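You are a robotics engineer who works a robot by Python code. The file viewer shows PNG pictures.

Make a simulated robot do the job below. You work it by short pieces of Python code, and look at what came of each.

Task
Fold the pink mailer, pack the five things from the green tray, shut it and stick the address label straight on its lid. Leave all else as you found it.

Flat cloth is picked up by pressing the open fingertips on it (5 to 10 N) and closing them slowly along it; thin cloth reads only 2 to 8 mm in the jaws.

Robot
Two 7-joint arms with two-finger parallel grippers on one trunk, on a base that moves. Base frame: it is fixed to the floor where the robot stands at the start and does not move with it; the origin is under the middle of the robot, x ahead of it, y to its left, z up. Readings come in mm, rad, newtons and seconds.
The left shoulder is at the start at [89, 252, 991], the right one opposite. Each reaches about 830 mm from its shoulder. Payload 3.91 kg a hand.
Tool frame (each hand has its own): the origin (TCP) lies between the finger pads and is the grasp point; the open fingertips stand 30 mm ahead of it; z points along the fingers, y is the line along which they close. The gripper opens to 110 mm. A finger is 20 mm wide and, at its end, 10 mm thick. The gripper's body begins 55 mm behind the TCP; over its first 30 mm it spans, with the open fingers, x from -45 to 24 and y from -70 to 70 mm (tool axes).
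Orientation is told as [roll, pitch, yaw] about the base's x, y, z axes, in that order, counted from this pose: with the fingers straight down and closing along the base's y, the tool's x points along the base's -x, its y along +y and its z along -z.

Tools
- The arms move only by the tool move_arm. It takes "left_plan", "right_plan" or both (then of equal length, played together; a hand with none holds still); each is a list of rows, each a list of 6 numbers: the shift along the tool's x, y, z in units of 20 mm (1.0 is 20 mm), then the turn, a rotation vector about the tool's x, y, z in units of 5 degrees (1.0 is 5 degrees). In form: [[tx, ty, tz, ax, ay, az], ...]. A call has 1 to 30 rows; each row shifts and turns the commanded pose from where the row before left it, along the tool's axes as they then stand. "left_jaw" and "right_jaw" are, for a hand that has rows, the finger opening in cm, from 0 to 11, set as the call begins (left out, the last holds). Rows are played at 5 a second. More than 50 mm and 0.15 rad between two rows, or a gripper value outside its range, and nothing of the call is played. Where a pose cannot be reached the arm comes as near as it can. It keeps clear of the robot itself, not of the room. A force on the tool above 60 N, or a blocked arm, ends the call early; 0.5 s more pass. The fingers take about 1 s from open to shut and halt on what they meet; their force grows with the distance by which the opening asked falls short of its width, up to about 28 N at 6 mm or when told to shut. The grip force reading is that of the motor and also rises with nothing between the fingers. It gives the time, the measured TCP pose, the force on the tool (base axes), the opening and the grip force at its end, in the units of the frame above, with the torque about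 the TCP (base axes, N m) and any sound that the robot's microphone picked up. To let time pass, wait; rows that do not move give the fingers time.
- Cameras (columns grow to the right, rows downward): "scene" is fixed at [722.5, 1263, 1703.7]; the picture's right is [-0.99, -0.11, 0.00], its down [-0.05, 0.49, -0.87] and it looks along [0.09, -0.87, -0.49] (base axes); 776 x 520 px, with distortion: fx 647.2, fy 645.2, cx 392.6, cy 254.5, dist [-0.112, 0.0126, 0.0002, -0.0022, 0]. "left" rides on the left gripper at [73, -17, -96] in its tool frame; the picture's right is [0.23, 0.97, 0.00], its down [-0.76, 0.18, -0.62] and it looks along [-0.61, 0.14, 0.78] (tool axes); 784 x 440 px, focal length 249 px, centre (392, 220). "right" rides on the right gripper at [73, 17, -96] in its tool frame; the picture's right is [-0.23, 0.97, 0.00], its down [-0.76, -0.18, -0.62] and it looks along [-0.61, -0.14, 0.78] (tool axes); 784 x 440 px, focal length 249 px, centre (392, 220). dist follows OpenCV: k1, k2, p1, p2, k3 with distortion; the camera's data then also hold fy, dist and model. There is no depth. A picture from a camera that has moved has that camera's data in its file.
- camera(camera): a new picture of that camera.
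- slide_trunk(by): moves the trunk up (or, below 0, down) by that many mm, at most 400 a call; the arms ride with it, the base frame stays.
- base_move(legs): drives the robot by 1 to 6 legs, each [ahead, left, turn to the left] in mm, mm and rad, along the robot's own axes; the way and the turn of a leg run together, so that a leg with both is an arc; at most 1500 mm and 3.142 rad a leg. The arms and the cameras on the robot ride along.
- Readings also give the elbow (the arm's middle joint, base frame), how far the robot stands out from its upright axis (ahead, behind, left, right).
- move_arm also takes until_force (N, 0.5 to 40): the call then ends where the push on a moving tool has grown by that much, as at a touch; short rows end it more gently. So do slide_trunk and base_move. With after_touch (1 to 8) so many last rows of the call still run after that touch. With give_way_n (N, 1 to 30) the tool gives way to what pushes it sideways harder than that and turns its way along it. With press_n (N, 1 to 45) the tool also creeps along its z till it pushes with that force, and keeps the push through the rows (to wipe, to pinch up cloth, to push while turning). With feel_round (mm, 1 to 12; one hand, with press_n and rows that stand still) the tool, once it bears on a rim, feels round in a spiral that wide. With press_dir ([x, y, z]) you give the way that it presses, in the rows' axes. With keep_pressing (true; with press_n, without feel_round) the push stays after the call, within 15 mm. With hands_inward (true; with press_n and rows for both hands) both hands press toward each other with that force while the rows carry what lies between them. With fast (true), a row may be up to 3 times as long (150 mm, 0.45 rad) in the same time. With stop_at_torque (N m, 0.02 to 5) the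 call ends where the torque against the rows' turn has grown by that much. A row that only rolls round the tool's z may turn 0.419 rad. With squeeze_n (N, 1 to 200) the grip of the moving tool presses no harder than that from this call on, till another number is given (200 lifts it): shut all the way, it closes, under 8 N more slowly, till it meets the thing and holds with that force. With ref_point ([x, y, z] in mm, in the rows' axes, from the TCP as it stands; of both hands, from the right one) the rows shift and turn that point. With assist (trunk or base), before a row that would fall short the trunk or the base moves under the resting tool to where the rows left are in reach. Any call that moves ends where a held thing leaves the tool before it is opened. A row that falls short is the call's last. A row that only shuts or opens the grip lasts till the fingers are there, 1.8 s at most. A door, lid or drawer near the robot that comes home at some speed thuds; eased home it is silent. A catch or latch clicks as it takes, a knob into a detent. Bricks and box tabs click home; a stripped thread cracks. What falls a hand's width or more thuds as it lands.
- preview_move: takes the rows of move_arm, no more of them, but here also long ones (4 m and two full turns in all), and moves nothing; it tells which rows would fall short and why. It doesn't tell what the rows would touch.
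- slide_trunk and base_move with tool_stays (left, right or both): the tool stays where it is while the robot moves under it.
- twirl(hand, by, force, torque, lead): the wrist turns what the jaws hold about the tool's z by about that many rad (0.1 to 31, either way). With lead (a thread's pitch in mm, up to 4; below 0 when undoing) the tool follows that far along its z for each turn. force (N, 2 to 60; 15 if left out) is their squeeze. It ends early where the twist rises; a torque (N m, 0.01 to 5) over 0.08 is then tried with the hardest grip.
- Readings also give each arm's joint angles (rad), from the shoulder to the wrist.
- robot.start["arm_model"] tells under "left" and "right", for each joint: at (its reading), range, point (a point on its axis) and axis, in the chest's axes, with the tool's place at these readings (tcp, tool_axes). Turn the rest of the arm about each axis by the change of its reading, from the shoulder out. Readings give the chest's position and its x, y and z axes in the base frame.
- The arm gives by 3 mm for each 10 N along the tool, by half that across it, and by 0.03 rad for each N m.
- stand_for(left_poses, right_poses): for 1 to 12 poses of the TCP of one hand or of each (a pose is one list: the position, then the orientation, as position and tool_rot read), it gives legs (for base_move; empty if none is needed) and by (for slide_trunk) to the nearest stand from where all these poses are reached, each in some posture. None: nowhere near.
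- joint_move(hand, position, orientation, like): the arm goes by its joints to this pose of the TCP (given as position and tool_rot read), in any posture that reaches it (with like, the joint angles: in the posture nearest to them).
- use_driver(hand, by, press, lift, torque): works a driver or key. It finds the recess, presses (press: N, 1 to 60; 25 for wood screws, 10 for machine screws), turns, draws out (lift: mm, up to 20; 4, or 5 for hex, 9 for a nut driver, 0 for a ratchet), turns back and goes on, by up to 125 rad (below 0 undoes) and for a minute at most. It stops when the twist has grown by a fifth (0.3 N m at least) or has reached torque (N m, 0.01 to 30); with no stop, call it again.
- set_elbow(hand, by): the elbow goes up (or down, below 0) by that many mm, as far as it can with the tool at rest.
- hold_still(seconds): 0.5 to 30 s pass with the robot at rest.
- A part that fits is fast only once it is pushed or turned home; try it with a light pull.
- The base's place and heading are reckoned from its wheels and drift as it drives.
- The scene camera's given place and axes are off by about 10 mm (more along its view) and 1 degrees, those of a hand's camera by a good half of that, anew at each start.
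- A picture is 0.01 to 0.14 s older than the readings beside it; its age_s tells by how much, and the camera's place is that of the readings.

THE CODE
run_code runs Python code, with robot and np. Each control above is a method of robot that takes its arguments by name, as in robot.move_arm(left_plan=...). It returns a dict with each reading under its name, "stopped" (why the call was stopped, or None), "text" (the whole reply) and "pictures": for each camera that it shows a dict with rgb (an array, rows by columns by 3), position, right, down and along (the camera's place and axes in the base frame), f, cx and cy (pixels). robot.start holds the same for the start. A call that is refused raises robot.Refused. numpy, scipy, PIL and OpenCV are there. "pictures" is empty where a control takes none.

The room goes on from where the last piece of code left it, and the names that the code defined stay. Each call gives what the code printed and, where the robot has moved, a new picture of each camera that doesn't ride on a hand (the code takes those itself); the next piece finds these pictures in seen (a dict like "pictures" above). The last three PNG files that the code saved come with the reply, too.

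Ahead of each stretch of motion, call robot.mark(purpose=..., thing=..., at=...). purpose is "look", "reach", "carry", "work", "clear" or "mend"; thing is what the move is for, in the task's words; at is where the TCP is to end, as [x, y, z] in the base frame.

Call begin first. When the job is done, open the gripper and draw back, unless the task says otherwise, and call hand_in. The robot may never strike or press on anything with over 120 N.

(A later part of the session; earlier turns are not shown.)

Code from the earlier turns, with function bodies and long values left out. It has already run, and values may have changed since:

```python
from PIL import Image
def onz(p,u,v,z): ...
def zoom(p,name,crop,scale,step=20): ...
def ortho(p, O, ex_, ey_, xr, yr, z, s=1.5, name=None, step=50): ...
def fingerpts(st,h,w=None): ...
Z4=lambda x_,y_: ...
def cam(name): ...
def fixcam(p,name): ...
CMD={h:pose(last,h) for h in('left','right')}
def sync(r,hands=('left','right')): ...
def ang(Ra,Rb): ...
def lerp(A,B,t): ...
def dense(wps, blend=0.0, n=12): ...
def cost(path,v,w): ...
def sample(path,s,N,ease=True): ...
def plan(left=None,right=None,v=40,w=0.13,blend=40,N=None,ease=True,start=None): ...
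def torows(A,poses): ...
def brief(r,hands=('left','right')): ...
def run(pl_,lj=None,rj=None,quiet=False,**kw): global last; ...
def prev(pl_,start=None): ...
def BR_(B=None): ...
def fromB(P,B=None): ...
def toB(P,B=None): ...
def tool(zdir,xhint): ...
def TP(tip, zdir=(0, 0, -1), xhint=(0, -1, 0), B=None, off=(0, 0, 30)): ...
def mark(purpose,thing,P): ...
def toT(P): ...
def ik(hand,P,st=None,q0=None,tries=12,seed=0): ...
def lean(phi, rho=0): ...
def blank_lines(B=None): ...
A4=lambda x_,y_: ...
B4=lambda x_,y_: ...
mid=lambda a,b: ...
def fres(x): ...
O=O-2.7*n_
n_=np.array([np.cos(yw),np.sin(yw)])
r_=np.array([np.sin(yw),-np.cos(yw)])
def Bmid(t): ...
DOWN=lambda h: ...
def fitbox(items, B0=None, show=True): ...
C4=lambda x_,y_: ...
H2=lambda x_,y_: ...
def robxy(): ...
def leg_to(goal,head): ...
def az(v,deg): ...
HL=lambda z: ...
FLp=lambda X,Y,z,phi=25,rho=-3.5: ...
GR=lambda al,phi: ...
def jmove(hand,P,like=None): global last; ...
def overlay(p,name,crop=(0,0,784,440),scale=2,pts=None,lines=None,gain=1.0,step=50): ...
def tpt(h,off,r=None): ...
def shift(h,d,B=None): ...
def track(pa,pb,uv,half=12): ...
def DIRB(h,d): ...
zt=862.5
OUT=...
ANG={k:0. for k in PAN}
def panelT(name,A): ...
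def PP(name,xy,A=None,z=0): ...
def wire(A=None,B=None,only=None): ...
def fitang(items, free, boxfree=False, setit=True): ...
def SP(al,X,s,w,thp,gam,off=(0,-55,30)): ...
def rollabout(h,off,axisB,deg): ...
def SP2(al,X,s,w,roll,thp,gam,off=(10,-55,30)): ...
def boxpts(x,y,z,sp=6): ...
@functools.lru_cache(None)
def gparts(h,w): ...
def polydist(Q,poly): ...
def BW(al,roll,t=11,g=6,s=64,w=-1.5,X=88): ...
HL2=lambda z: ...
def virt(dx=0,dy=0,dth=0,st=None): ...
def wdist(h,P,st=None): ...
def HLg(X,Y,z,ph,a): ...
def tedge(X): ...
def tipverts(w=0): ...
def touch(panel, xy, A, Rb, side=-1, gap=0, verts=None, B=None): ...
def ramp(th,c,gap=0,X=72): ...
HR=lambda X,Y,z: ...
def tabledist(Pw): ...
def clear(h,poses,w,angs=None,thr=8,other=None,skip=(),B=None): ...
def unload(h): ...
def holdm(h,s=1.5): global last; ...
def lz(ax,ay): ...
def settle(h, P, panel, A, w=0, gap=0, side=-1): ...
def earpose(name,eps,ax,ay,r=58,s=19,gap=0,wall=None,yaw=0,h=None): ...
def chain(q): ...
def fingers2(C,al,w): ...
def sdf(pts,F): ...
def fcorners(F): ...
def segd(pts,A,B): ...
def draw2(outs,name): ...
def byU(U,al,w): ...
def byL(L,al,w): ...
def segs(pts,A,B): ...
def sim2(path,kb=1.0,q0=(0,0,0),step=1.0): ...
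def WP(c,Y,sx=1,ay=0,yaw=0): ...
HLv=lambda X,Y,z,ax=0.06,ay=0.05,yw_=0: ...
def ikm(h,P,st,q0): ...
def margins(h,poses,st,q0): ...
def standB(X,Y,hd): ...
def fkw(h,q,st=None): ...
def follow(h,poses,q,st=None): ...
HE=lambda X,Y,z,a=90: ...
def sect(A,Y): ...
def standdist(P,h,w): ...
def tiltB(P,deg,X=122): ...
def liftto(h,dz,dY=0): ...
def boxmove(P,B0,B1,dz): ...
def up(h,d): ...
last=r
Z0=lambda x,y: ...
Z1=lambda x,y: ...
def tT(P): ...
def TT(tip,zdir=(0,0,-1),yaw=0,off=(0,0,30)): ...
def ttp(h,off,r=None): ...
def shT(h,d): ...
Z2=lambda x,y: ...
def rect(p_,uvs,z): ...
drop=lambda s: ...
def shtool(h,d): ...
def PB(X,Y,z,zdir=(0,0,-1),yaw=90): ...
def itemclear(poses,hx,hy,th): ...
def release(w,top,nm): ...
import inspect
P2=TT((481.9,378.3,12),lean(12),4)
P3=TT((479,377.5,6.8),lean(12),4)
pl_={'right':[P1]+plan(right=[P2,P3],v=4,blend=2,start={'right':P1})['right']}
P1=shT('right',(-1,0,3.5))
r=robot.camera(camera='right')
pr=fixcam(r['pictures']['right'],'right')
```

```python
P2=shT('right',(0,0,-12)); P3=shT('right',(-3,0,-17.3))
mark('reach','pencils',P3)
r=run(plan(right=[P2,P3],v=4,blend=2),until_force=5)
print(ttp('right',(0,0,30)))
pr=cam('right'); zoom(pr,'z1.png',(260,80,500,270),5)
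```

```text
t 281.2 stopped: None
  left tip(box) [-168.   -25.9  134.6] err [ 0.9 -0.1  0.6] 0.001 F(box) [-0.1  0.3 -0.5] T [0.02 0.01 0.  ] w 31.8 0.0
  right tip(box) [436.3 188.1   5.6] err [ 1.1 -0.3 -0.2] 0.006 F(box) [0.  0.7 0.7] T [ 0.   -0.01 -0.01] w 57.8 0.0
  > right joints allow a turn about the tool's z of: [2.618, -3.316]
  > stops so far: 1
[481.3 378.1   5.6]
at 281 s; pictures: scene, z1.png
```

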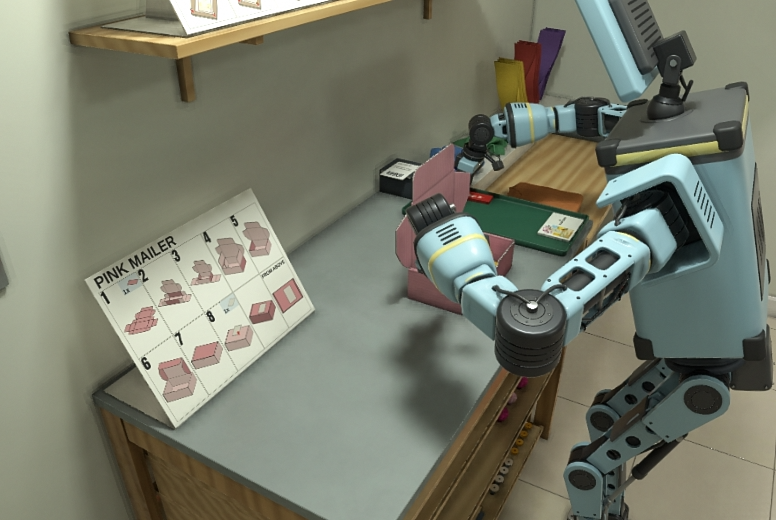

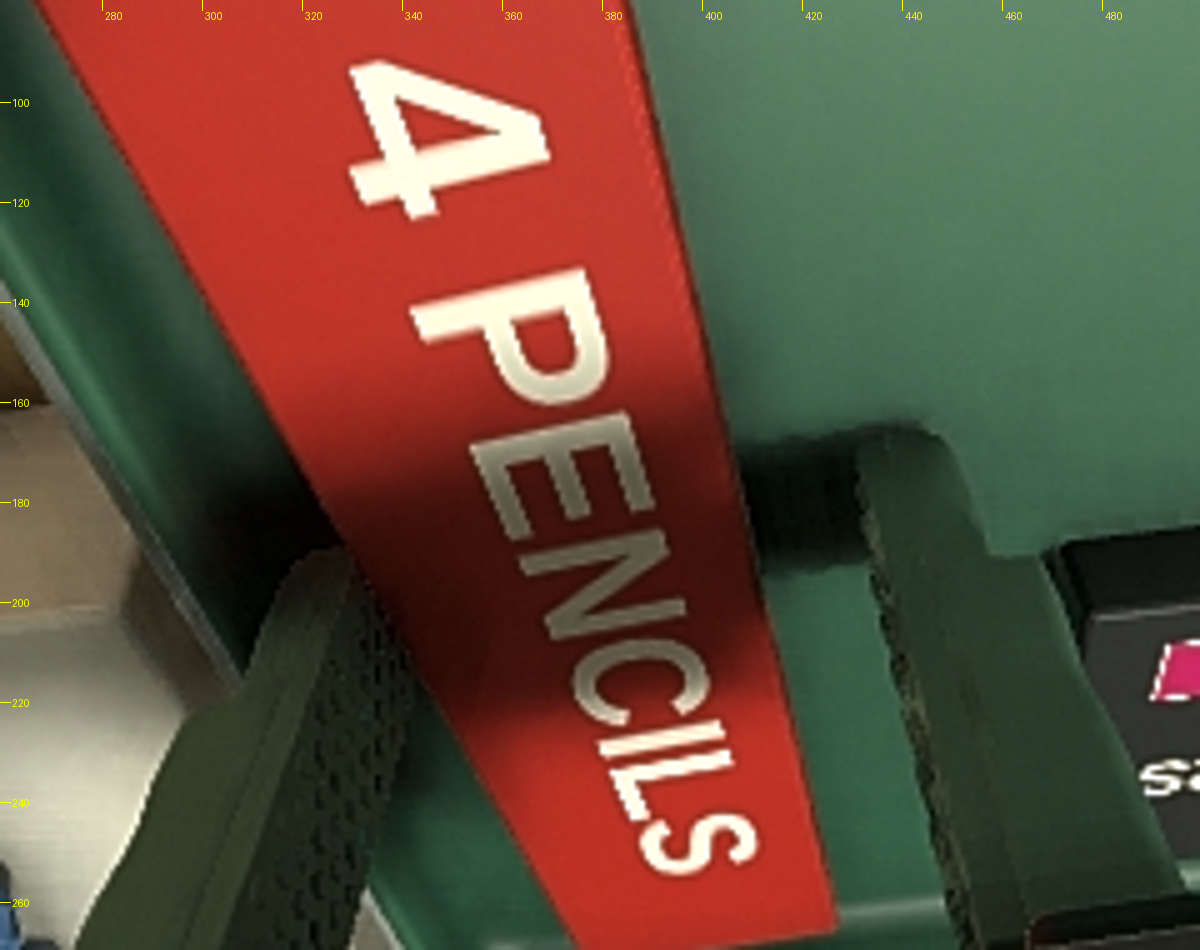

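```python
mark('reach','pencils',CMD['right'])
r=run({'right':[CMD['right']]},rj=0,squeeze_n=14)
def zl(a,b):
    a,b=np.radians(a),np.radians(b); return (-np.sin(a),np.cos(a)*np.sin(b),-np.cos(a)*np.cos(b))
def PL(X,Y,z,a=12,b=8): return TP((X,Y,z),zl(a,b),(1,0,0))
W=[shT('right',(-3,0,40)),TT((420,270,100),lean(12),35),PL(250,-44,118,12,2),PL(40,-36,116,12,6),PL(-5.5,16,98),PL(-5.5,18,22)]
pl_=plan(right=W,v=42,blend=25)
ps=plan(right=W,v=10,blend=25)['right']
clear('right',ps,45,thr=10,other=('left',CMD['left'],32))
# item points in tool frame
def itempts(hx,hy,th,a,cx,zb):
    Q=boxpts((-hx,hx),(-hy,hy),(0,th),5); a=np.radians(a)
    ex_=np.array([np.cos(a),0,-np.sin(a)]); up=np.array([-np.sin(a),0,-np.cos(a)])
    return np.array([0,0,30.])+np.outer(Q[:,0]+cx,ex_)+np.outer(Q[:,1],[0,1,0])+np.outer(Q[:,2]+zb,up)
def itemclear2(poses,pts):
    rep={}; Ts={k:panelT(k,ANG) for k in OUT}
    for i,P in enumerate(poses):
        Q=toB(P[0]+pts@P[1].T)
        for k,(Rm,t) in Ts.items():
            L=(Q-t)@Rm; dz=np.maximum(np.abs(L[:,2]+1.5)-1.5,0); m=dz<20
            if m.any():
                dd=np.hypot(dz[m],polydist(L[m,:2],OUT[k])).min()
                if dd<20: rep.setdefault(k,[]).append((i,round(float(dd),1)))
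    print('   item',{k:(min(d for i,d in v),v[0][0],v[-1][0]) for k,v in rep.items()})
ip=itempts(92.5,22.5,10.5,12,5.5,-3.1)
Q=toB(ps[-1][0]+ip@ps[-1][1].T); print(Q.min(0),Q.max(0))
Q=np.array([tT(q) for q in CMD['right'][0]+ip@CMD['right'][1].T]); print(Q.min(0),Q.max(0))
itemclear2(ps,ip); prev(pl_)
pr=cam('right'); Image.fromarray(pr['rgb']).save('r.png')
```

```text
t 282.4 stopped: None
  left tip(box) [-168.   -25.9  134.7] err [ 0.9 -0.1  0.7] 0.001 F(box) [-0.2 -0.1 -0.7] T [-0.    0.03  0.  ] w 31.8 0.0
  right tip(box) [436.2 188.1   5.6] err [ 0.9 -0.3 -0.2] 0.006 F(box) [-0.3 -0.  -0.5] T [0.02 0.03 0.  ] w 44.5 13.3
  > left_mean force: [-0.02, -0.26, -0.01]
  > right_mean force: [0.08, -0.13, -0.03]
  > right joints allow a turn about the tool's z of: [2.618, -3.316]
  > stops so far: 1
   right body/lid 2.6 [61-69] | n 70
[-92.5     -5.3109  15.7988] [92.5    40.7125 32.4594]
[451.7 279.2   2.7] [509.8 466.9  13.3]
   item {'stripR': (19.5, 60, 61), 'inR': (18.8, 61, 69), 'inL': (20.0, 64, 69), 'base': (15.8, 69, 69)}
22 rows: every row is in reach
at 282 s; pictures: scene, r.png
```

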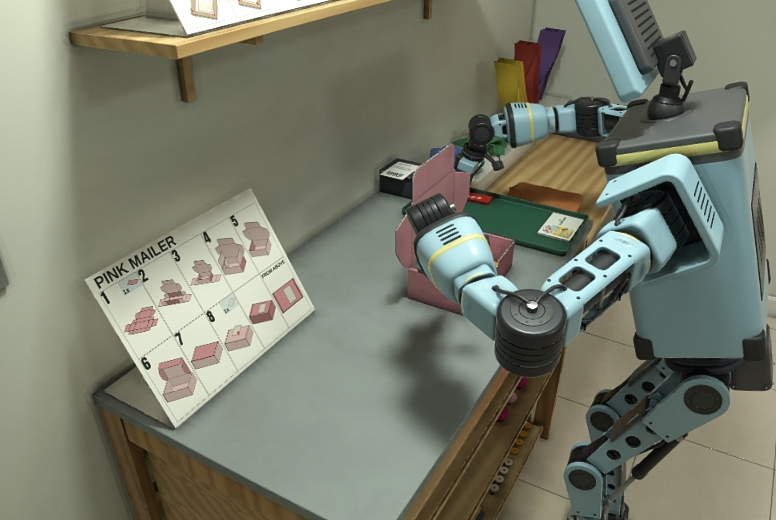

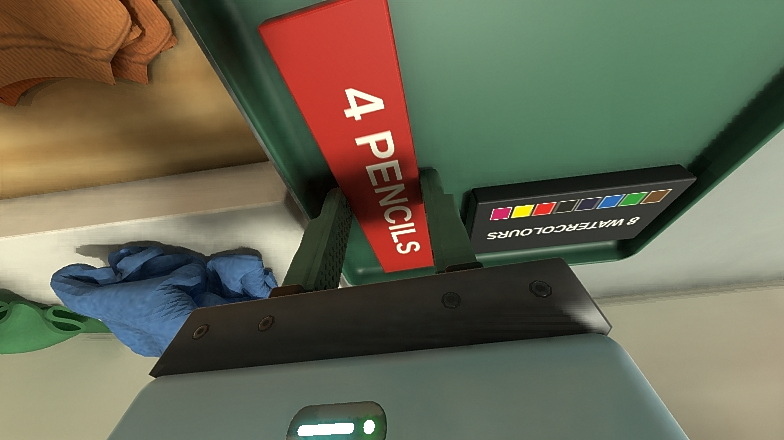

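```python
e1=tT(onz(pr,261,28,zt+13)); e2=tT(onz(pr,385,272,zt+13)); print(e1,e2)
cb=(e1[1]+e2[1])/2-1.5; cx=378.1-cb; print(cb,cx)
W=[shT('right',(-3,0,40)),TT((420,270,100),lean(12),35),PL(250,-44,118,12,3),PL(40,-36,116,12,8),PL(-cx,15,98,12,11),PL(-cx,17,26,12,11)]
pl_=plan(right=W,v=42,blend=25)
clear('right',plan(right=W,v=10,blend=25)['right'],45,thr=10,other=('left',CMD['left'],32))
mark('carry','pencils',PL(-cx,17,17,12,11))
r=run(pl_)
pl=cam('left'); pr=cam('right')
Image.fromarray(np.vstack([pl['rgb'],pr['rgb']])).resize((1176,1320),Image.BICUBIC).save('lr.png')
```

```text
[507.  288.1  13. ] [495.4 464.   13. ]
374.55 3.5500000000000114
   right body/lid 8.2 [63-68] | n 69
t 287.3 stopped: None
  left tip(box) [-168.1  -25.8  134.8] err [ 0.8 -0.1  0.8] 0.001 F(box) [-0.3  0.6  0.3] T [-0.01 -0.    0.02] w 31.8 0.0
  right tip(box) [-2.8 18.7 29.1] err [1.  1.9 3.1] 0.01 F(box) [-1.  -0.3 -0.5] T [ 0.02 -0.01  0.01] w 44.5 13.1
  > right joints allow a turn about the tool's z of: [3.665, -2.967]
  > stops so far: 1
at 287 s; pictures: scene, lr.png
```

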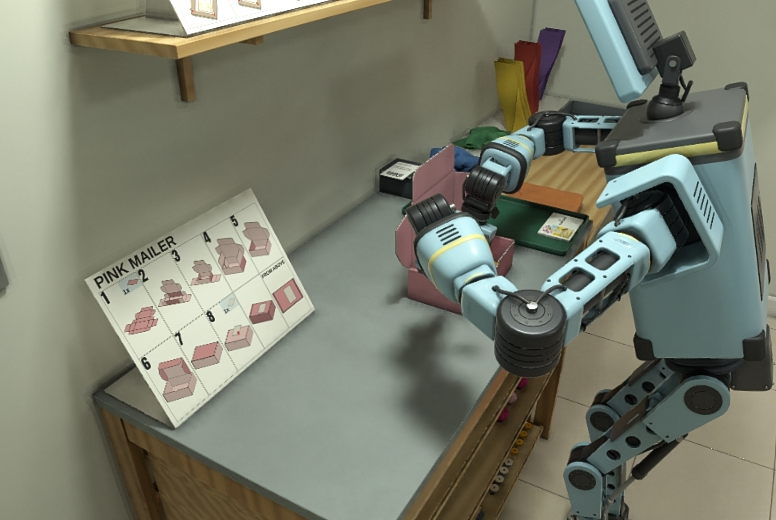

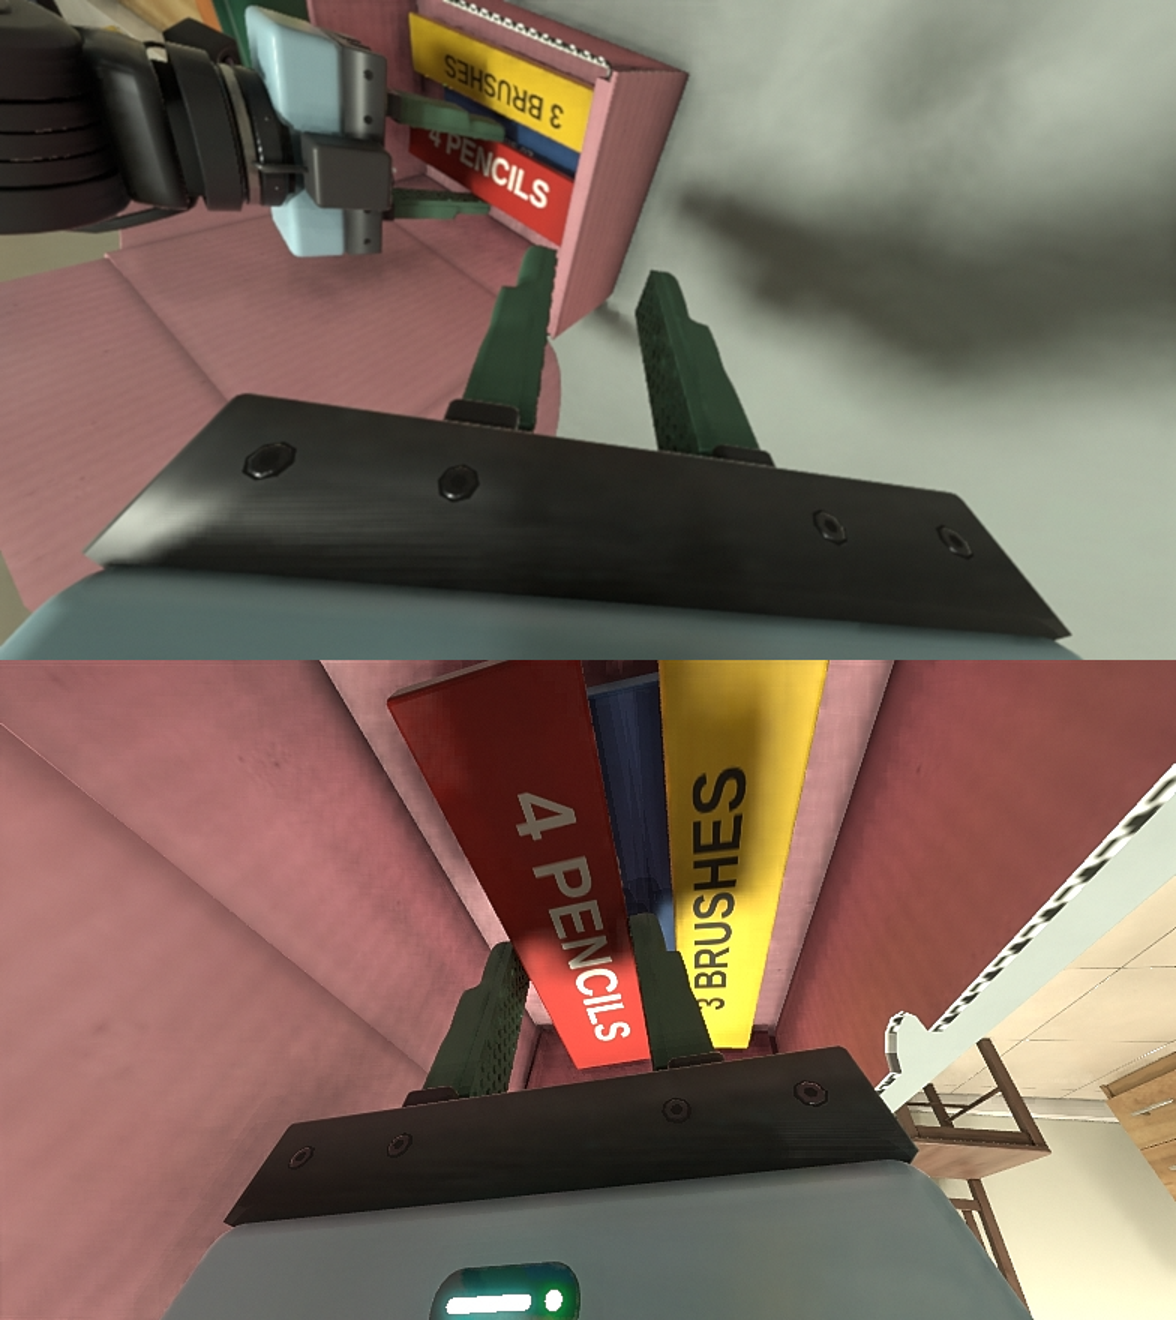

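```python
P=PL(-cx,17,13,12,11); mark('carry','pencils',P)
r=run(plan(right=[P],v=4),until_force=3)
for ph in (0,-10):
  for yw_ in (90,):
    Pc=TT((432,60,11),az(lean(ph),-90),yw_); print(ph,Pc[1][:,2]@n_,wdist('right',Pc))
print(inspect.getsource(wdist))
```

```text
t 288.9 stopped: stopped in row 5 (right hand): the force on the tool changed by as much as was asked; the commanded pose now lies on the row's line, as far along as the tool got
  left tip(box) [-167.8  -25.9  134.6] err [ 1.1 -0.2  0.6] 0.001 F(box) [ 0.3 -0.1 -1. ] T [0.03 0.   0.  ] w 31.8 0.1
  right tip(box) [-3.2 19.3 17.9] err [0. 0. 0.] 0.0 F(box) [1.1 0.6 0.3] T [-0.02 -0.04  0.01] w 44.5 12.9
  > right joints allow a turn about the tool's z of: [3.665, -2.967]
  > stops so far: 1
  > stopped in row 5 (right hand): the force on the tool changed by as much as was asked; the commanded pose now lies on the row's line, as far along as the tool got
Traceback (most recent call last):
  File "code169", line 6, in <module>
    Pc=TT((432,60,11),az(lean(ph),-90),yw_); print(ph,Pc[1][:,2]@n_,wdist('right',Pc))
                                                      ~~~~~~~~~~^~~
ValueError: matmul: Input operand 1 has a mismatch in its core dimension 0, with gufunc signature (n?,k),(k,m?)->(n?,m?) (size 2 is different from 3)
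at 289 s; pictures: scene
```

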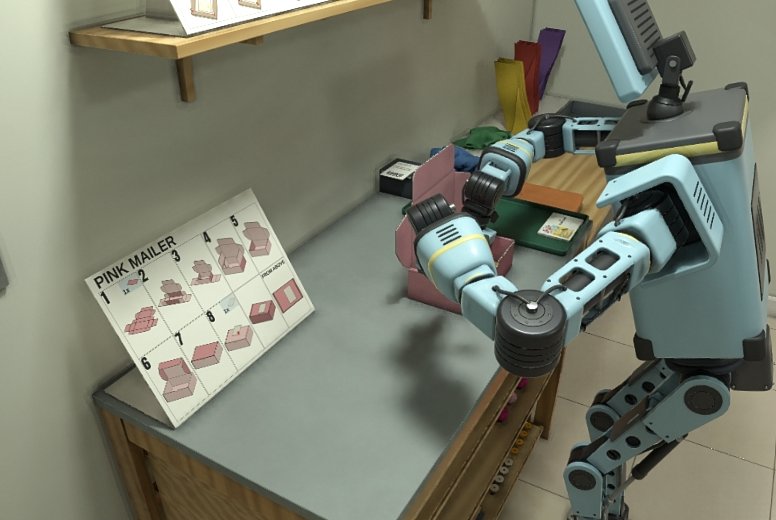

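```python
for t in [(432,60,11),(432,60,60),(432,75,100)]:
    print(t,wdist('right',TT(t,(0,0,-1),90)))
top=PL(-cx,10,96,12,11)
W=[top,PL(40,-36,112,8,6),PL(230,-70,112,0,0),TT((432,60,50),(0,0,-1),88.8)]
pl_=plan(right=W,v=42,blend=25); prev(pl_)
clear('right',plan(right=W,v=10,blend=25)['right'],60,thr=10,other=('left',CMD['left'],32))
```

```text
(432, 60, 11) 294
(432, 60, 60) 281
(432, 75, 100) 291
13 rows: every row is in reach
   right body/lid 6.1 [0-3] | n 52
at 289 s; pictures: scene
```

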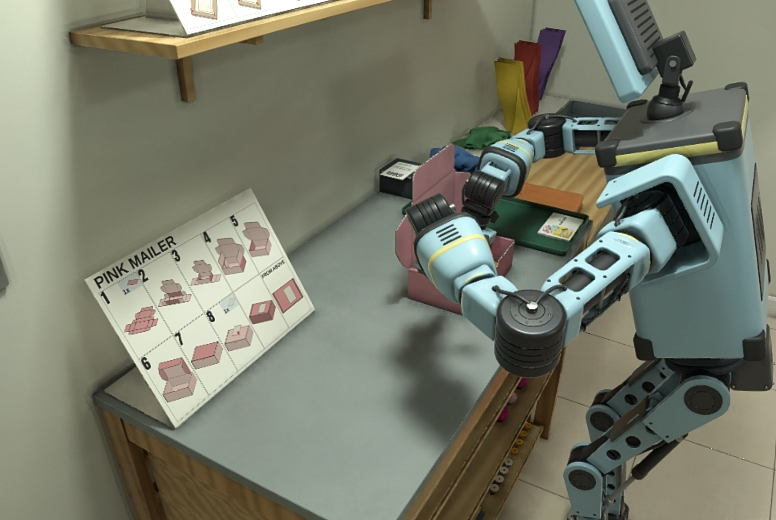

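```python
mark('clear','pencils',top)
r=run({'right':[CMD['right']]},rj=53,squeeze_n=200,quiet=True)
r=run(plan(right=[PL(-cx,14,60,12,11)],v=30,ease=False),quiet=True)
Ph=TT((432,60,40),(0,0,-1),88.8); mark('reach','postcards',Ph)
r=run(plan(right=[top,PL(40,-36,112,8,6),PL(230,-70,112,0,0),Ph],v=42,blend=25),rj=66)
pl=cam('left'); pr=cam('right')
Image.fromarray(pl['rgb']).resize((1568,880),Image.BICUBIC).save('l.png')
Image.fromarray(pr['rgb']).resize((1568,880),Image.BICUBIC).save('r.png')
```

```text
t 293.4 stopped: None
  left tip(box) [-168.1  -25.7  134.5] err [0.8 0.  0.5] 0.001 F(box) [-0.1  0.1  0.5] T [-0.04  0.02  0.02] w 31.8 0.1
  right tip(box) [ 387.4 -131.3   41.5] err [ 0.4 -1.4  1.5] 0.005 F(box) [0.1 0.  0. ] T [0.03 0.03 0.02] w 66.3 0.1
  > right joints allow a turn about the tool's z of: [3.316, -2.618]
  > stops so far: 1
at 293 s; pictures: scene, l.png, r.png
```

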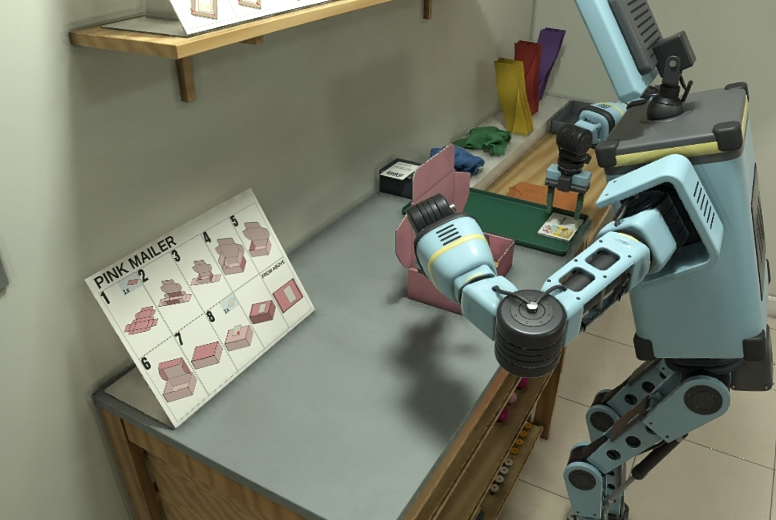

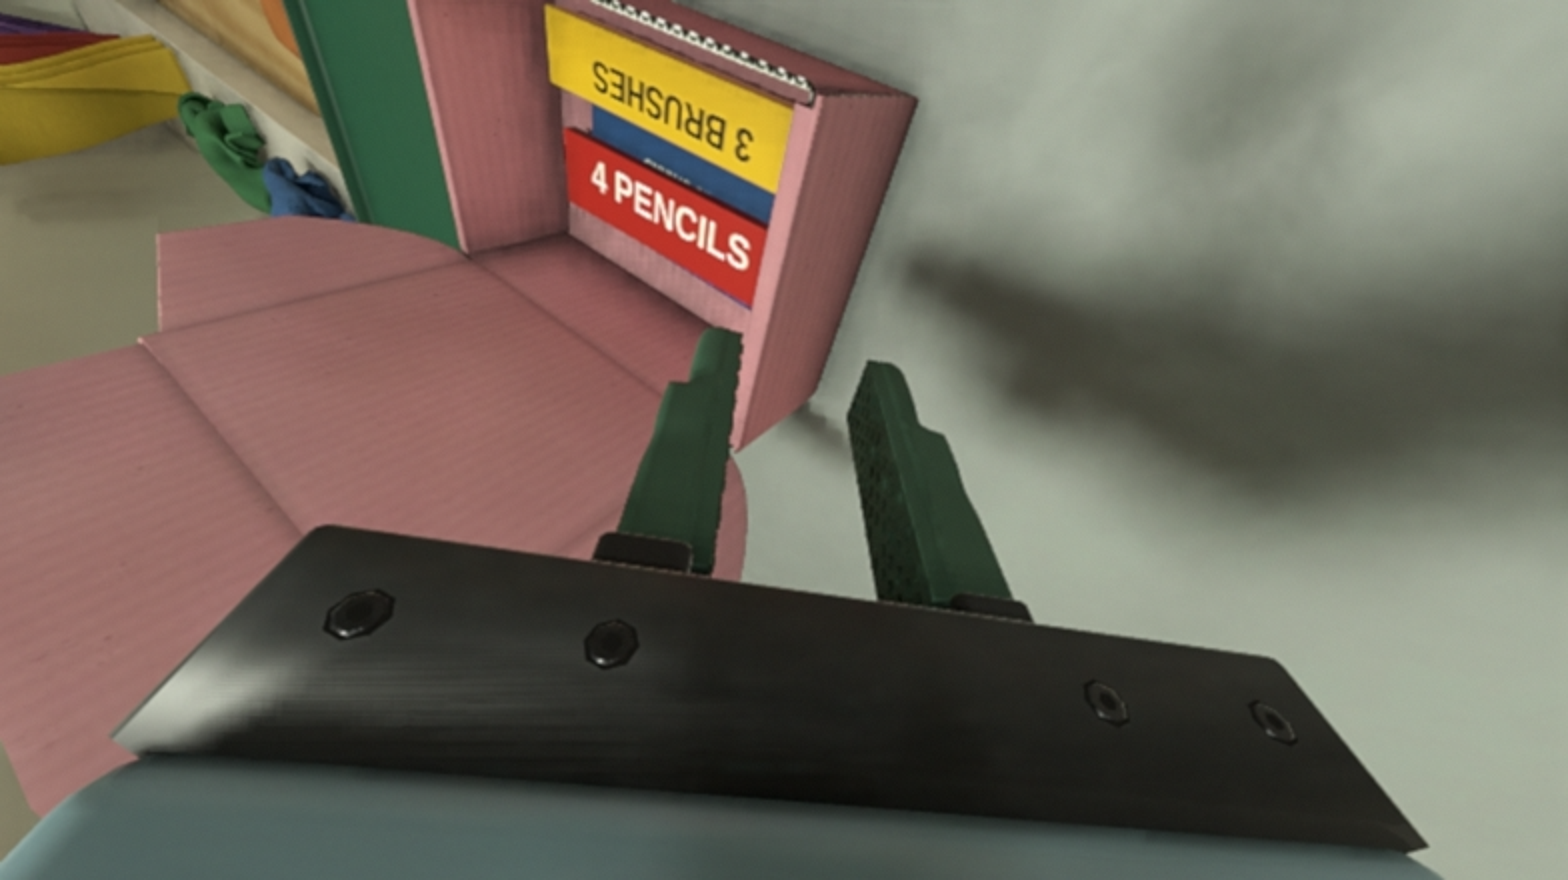

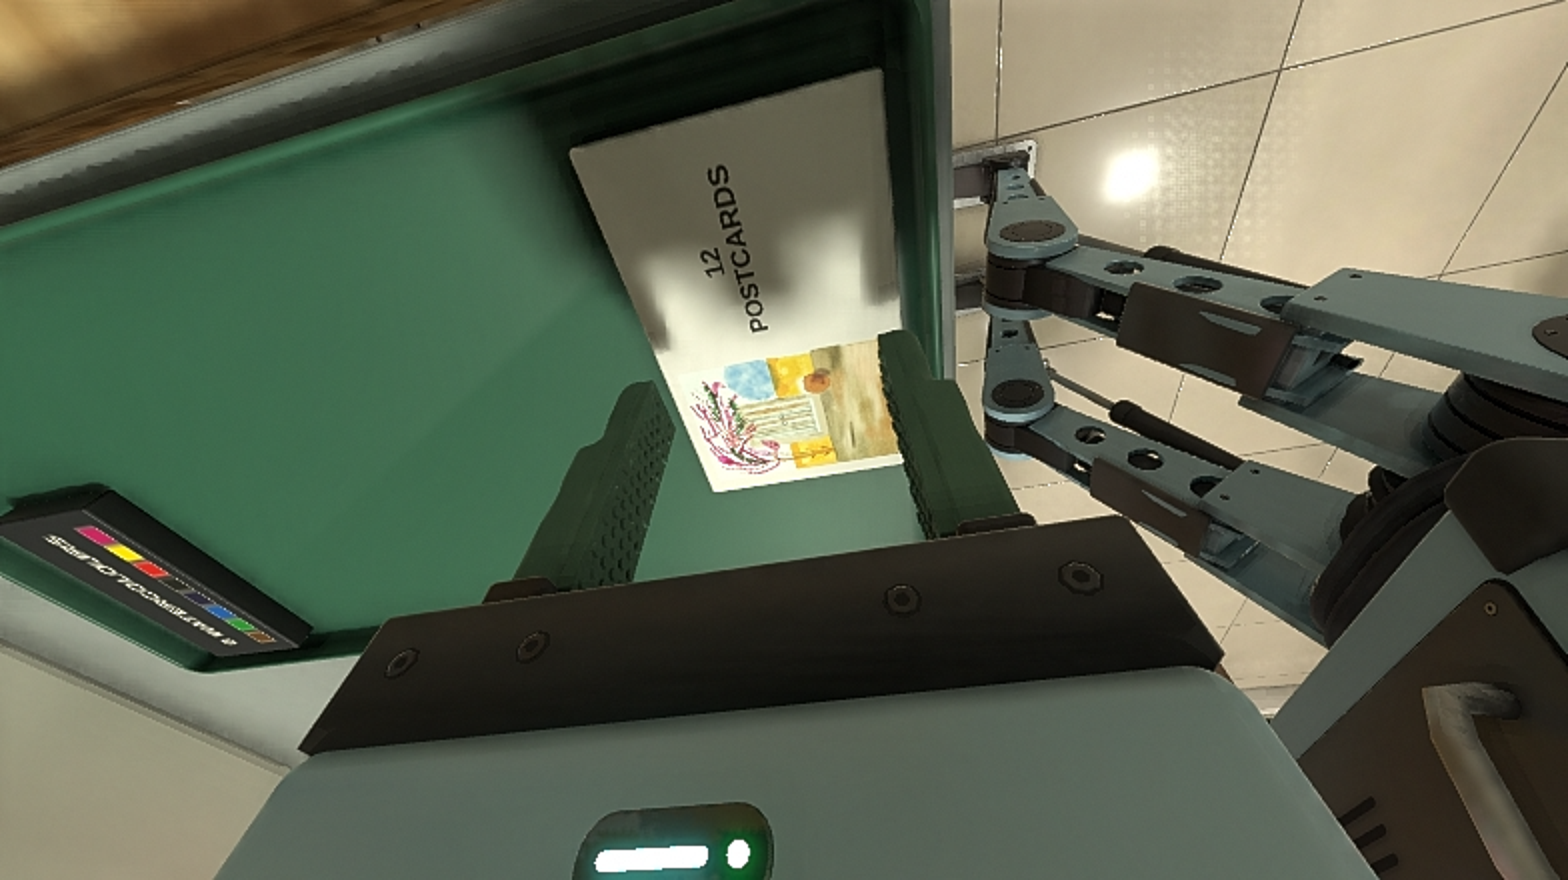

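```python
for z in (8,10.5):
    rect(pr,[(907/2,461/2),(880/2,69/2),(571/2,151/2),(713/2,491/2)],z)
for uv in [(915,100),(925,200),(935,290),(932,100),(940,290)]: print(tT(onz(pr,uv[0]/2,uv[1]/2,zt+17.5)))
print(tT(onz(pr,900/2,330/2,zt+10.5)))
ortho(pr,O,r_,n_,(340,540),(-10,130),zt+10.5,s=5,name='o1.png',step=10)
```

```text
[[361.7, 15.2], [501.7, 10.0], [503.9, 99.5], [363.2, 103.9]] centre [432.6  57.2] size 140.4 89.1 turn -1.7
[[364.0, 15.5], [501.9, 10.4], [504.0, 98.4], [365.5, 102.8]] centre [433.8  56.8] size 138.3 87.7 turn -1.7
[493.9   3.3  17.5]
[469.2   2.4  17.5]
[441.5   1.   17.5]
[492.8  -0.9  17.5]
[441.1  -0.5  17.5]
[426.3  12.5  10.5]
at 293 s; pictures: o1.png
```

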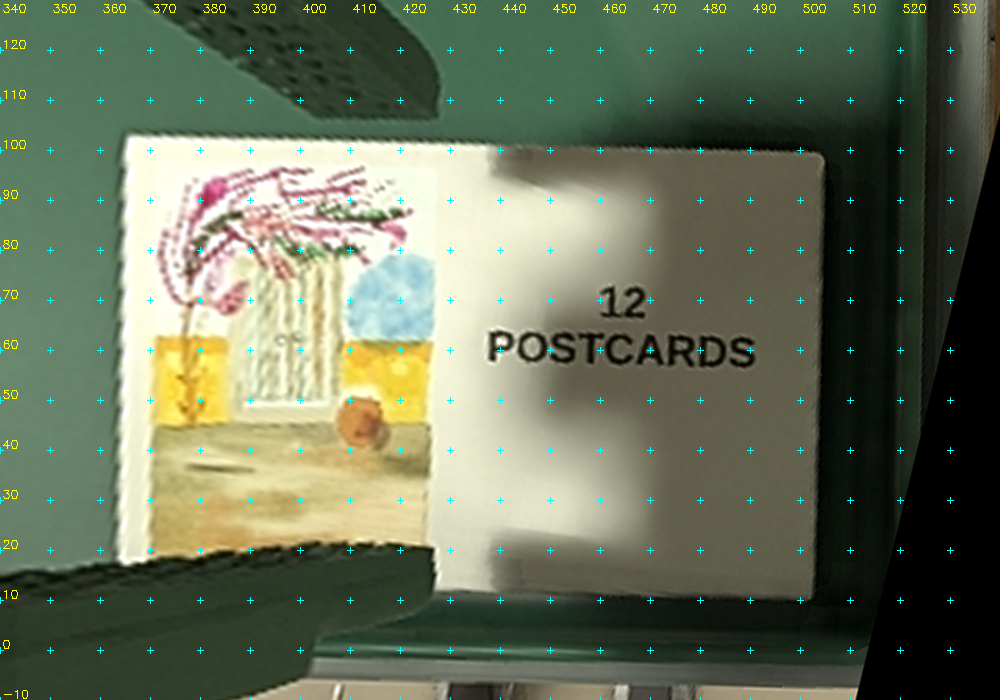

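```python
Pa=TT((432.6,57.5,17),(0,0,-1),88.3); Pb=TT((432.6,57.5,5),(0,0,-1),88.3); mark('reach','postcards',Pb)
r=run(plan(right=[Pa],v=15),quiet=True)
r=run(plan(right=[Pb],v=4,ease=False),until_force=2.5)
print(ttp('right',(0,0,30)))
if r['stopped']:
    Pc=shT('right',(0,19,0)); mark('work','postcards',Pc)
    r=run({'right':[CMD['right']]*2+plan(right=[Pc],v=4)['right']},press_n=4.5)
    print(ttp('right',(0,0,30)))
pr=cam('right'); ortho(pr,O,r_,n_,(340,540),(-10,140),zt+9,s=5,name='o1.png',step=10)
Image.fromarray(pr['rgb']).resize((1568,880),Image.BICUBIC).save('r.png')
```

```text
t 295.6 stopped: stopped in row 3 (right hand): the force on the tool changed by as much as was asked; the commanded pose now lies on the row's line, as far along as the tool got
  left tip(box) [-168.   -25.9  134.6] err [ 0.8 -0.2  0.6] 0.001 F(box) [-0.3  0.2 -0.9] T [ 0.03 -0.01 -0.02] w 31.8 0.1
  right tip(box) [ 387.3 -133.1    9.8] err [0. 0. 0.] 0.0 F(box) [-0.1  0.5  0.6] T [-0.03 -0.01  0.02] w 66.4 0.1
  > right joints allow a turn about the tool's z of: [3.316, -2.618]
  > stops so far: 1
  > stopped in row 3 (right hand): the force on the tool changed by as much as was asked; the commanded pose now lies on the row's line, as far along as the tool got
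[432.3  56.9   9.8]
t 297.6 stopped: None
  left tip(box) [-168.1  -26.1  134.8] err [ 0.8 -0.4  0.8] 0.001 F(box) [0.  0.4 0.4] T [ 0.01 -0.02  0.02] w 31.8 0.0
  right tip(box) [ 388.4 -116.1    8.8] err [0. 0. 0.] 0.0 F(box) [ 1.7 -2.   7. ] T [-0.15 -0.    0.  ] w 66.5 0.2
  > right joints allow a turn about the tool's z of: [3.316, -2.618]
  > stops so far: 1
[433.4  73.9   8.8]
at 298 s; pictures: scene, o1.png, r.png
```

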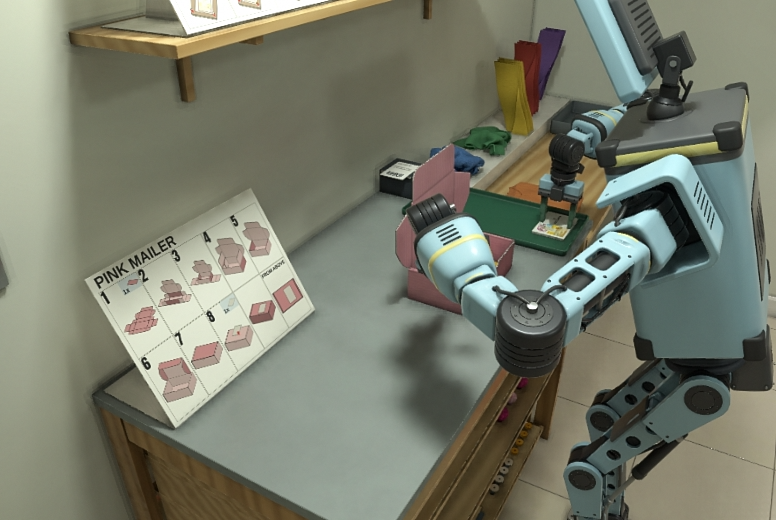

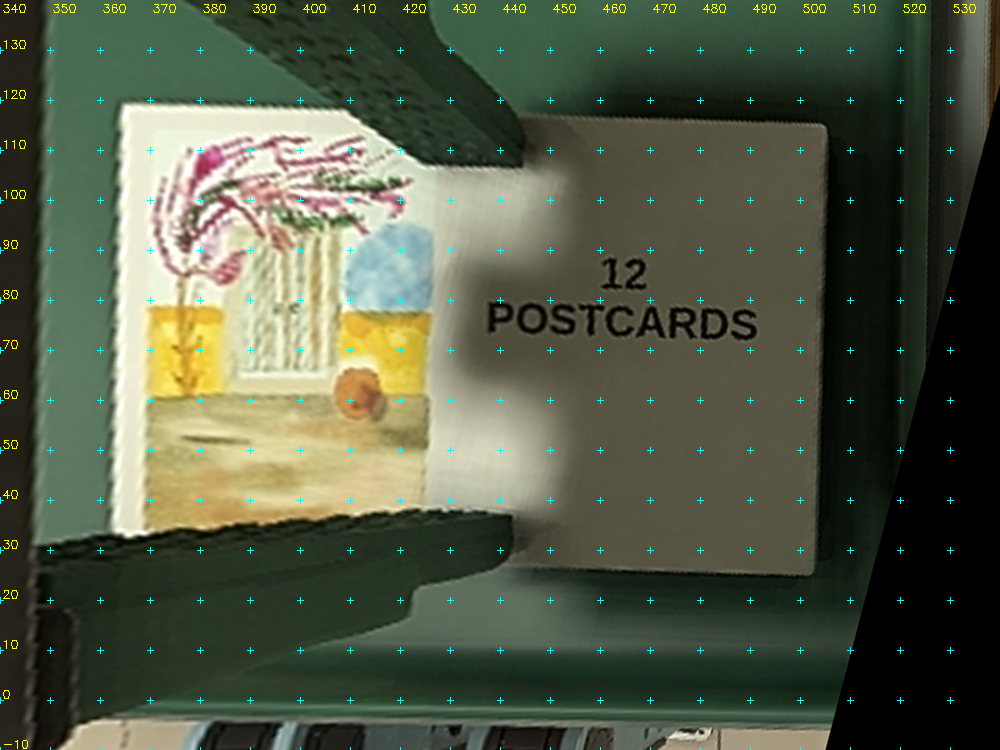

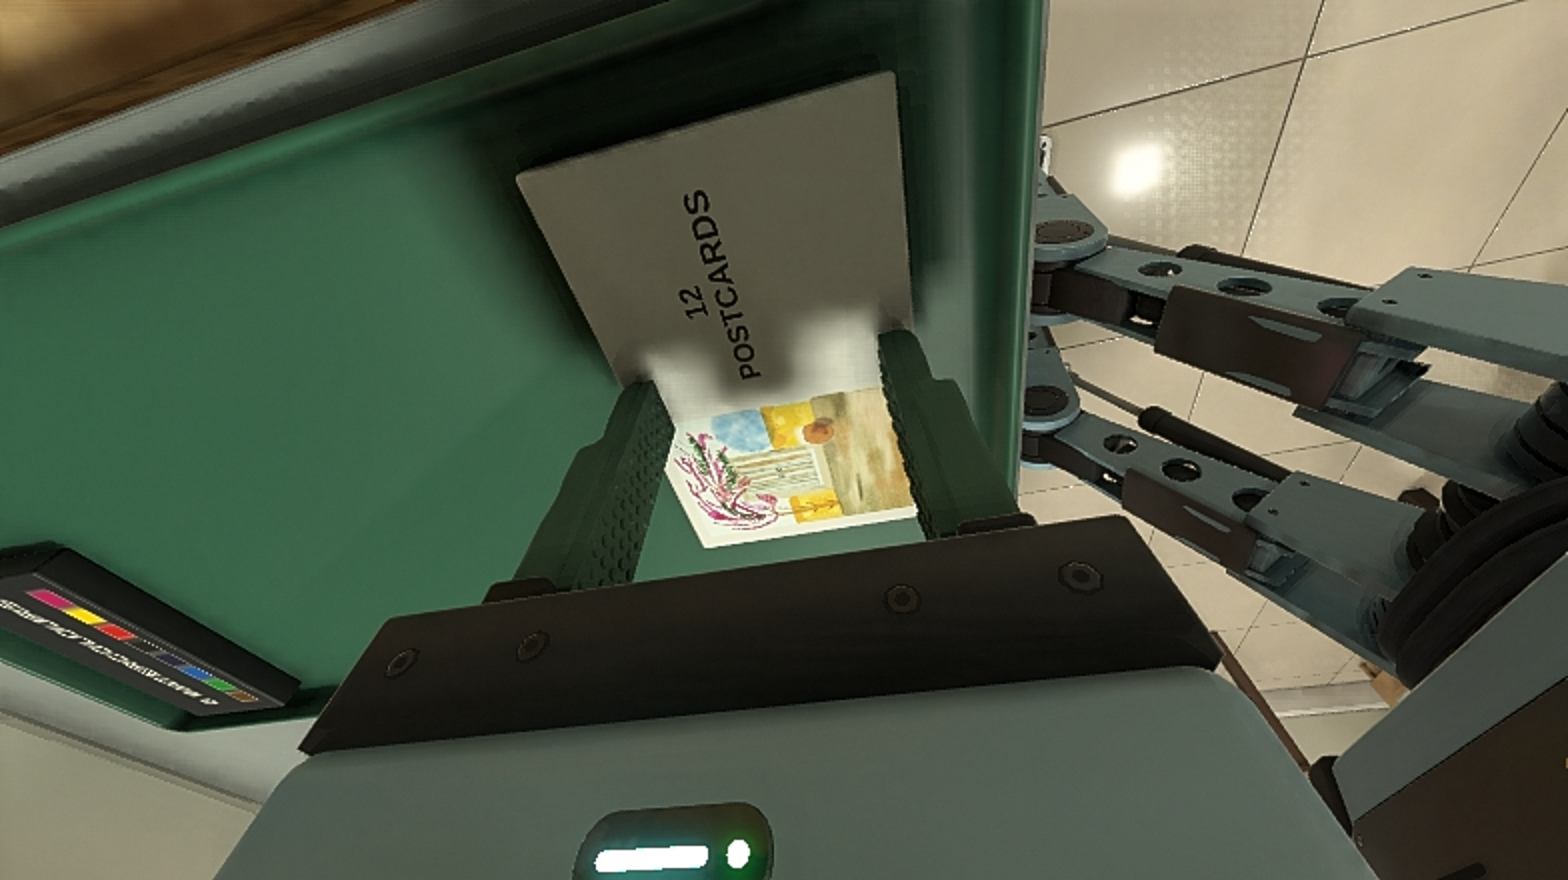

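```python
Pu=shT('right',(0,0,6.5)); Pd=shT('right',(0,0,-6)); mark('reach','postcards',Pd)
r=run({'right':[Pu]*4},rj=101,quiet=True); print(ttp('right',(0,0,30)),r['right_width'])
r=run(plan(right=[Pd],v=4,ease=False),until_force=3); print(ttp('right',(0,0,30)))
pr=cam('right'); ortho(pr,O,r_,n_,(340,540),(-10,140),zt+9,s=5,name='o1.png',step=10)
```

```text
[432.   75.6  15.8] 101.5
t 299.7 stopped: None
  left tip(box) [-167.9  -25.8  134.7] err [ 1.  -0.1  0.7] 0.001 F(box) [-0.3  0.5 -0.4] T [-0.04 -0.01 -0.03] w 31.8 0.0
  right tip(box) [ 388.5 -114.9    2.3] err [ 0.1  1.1 -0.5] 0.0 F(box) [ 0.5 -1.1 -0.1] T [-0.01 -0.   -0.03] w 101.5 0.2
  > right joints allow a turn about the tool's z of: [3.491, -2.618]
  > stops so far: 1
[433.5  75.1   2.3]
at 300 s; pictures: scene, o1.png
```

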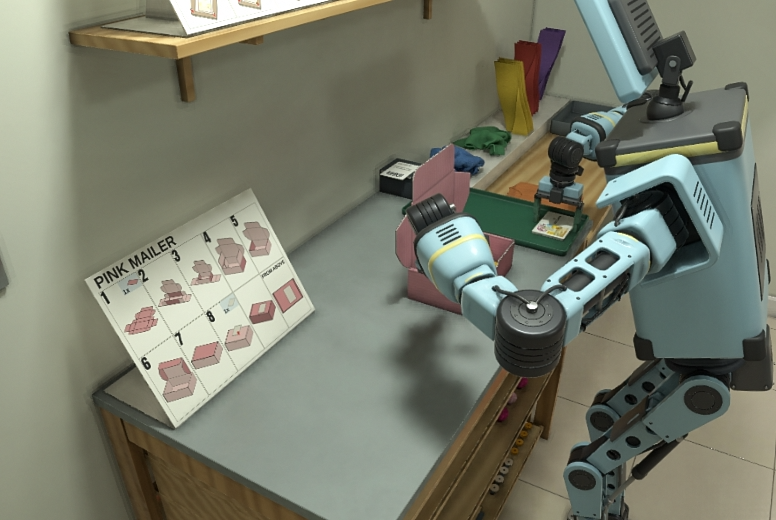

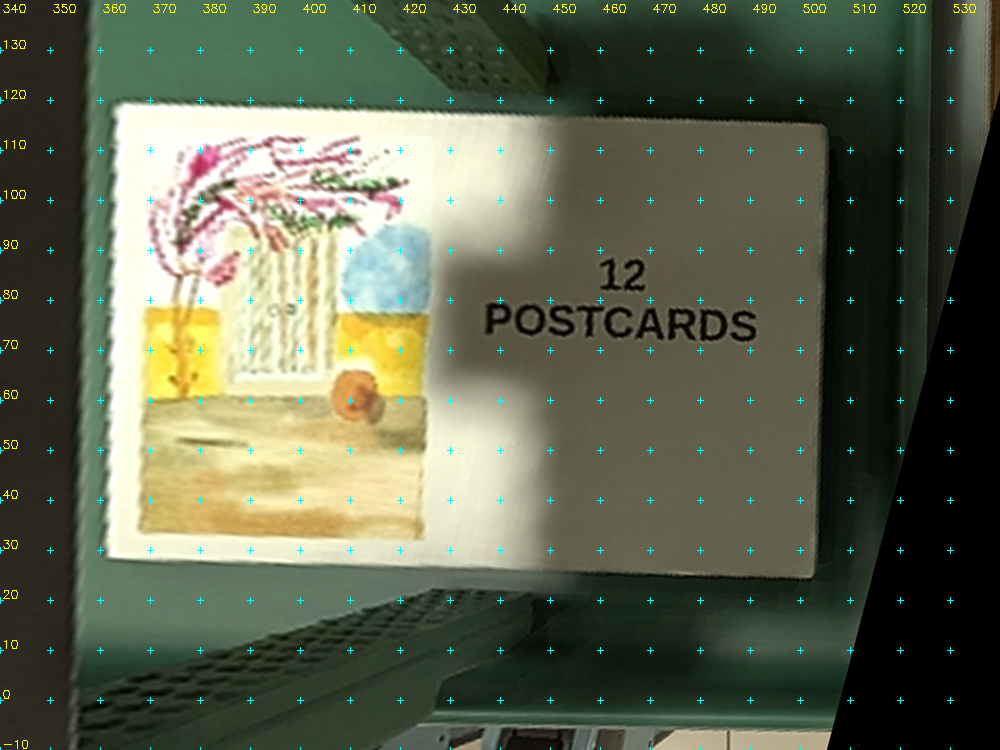

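```python
mark('reach','postcards',CMD['right'])
r=run({'right':[CMD['right']]},rj=0,squeeze_n=14)
W=[shT('right',(0,4,45)),PB(290,-75,108),PB(40,-42,108),PB(0,-5,92),PB(0,-5,32)]
ps=plan(right=W,v=10,blend=25)['right']
clear('right',ps,98,thr=10,other=('left',CMD['left'],32))
itemclear2(ps,itempts(71,45,8,0,0,-0.5)); pl_=plan(right=W,v=42,blend=25); rr=prev(pl_)
if 85<r['right_width']<93 and 'every row' in rr['text']:
    mark('carry','postcards',PB(0,-5,23)); r=run(pl_)
    pl=cam('left'); pr=cam('right')
    Image.fromarray(np.vstack([pl['rgb'],pr['rgb']])).resize((1176,1320),Image.BICUBIC).save('lr.png')
```

```text
t 300.6 stopped: None
  left tip(box) [-168.   -25.9  134.6] err [ 0.9 -0.1  0.6] 0.001 F(box) [-0.4 -0.9 -0.3] T [-0.01 -0.   -0.01] w 31.8 0.0
  right tip(box) [ 388.4 -115.     2.3] err [-0.   1.1 -0.5] 0.002 F(box) [-0.8 -0.   0.7] T [-0.03 -0.   -0.01] w 89.5 13.9
  > left_mean force: [0.13, -0.01, 0.23]
  > right_mean force: [0.1, 0.0, -0.08]
  > right joints allow a turn about the tool's z of: [3.491, -2.618]
  > stops so far: 1
   right f+/front 8.9 [50-53] | n 54
   item {}
14 rows: every row is in reach
t 303.8 stopped: None
  left tip(box) [-167.9  -25.8  134.7] err [ 1.  -0.1  0.7] 0.001 F(box) [-0.3 -0.6 -0.8] T [0.   0.02 0.  ] w 31.8 0.1
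  right tip(box) [-1.4 -4.2 30.2] err [-1.5  0.7 -1.8] 0.005 F(box) [ 0.  -0.1  0.3] T [-0.02 -0.01 -0.01] w 89.4 13.5
  > right joints allow a turn about the tool's z of: [3.142, -2.793]
  > stops so far: 1
at 304 s; pictures: scene, lr.png
```

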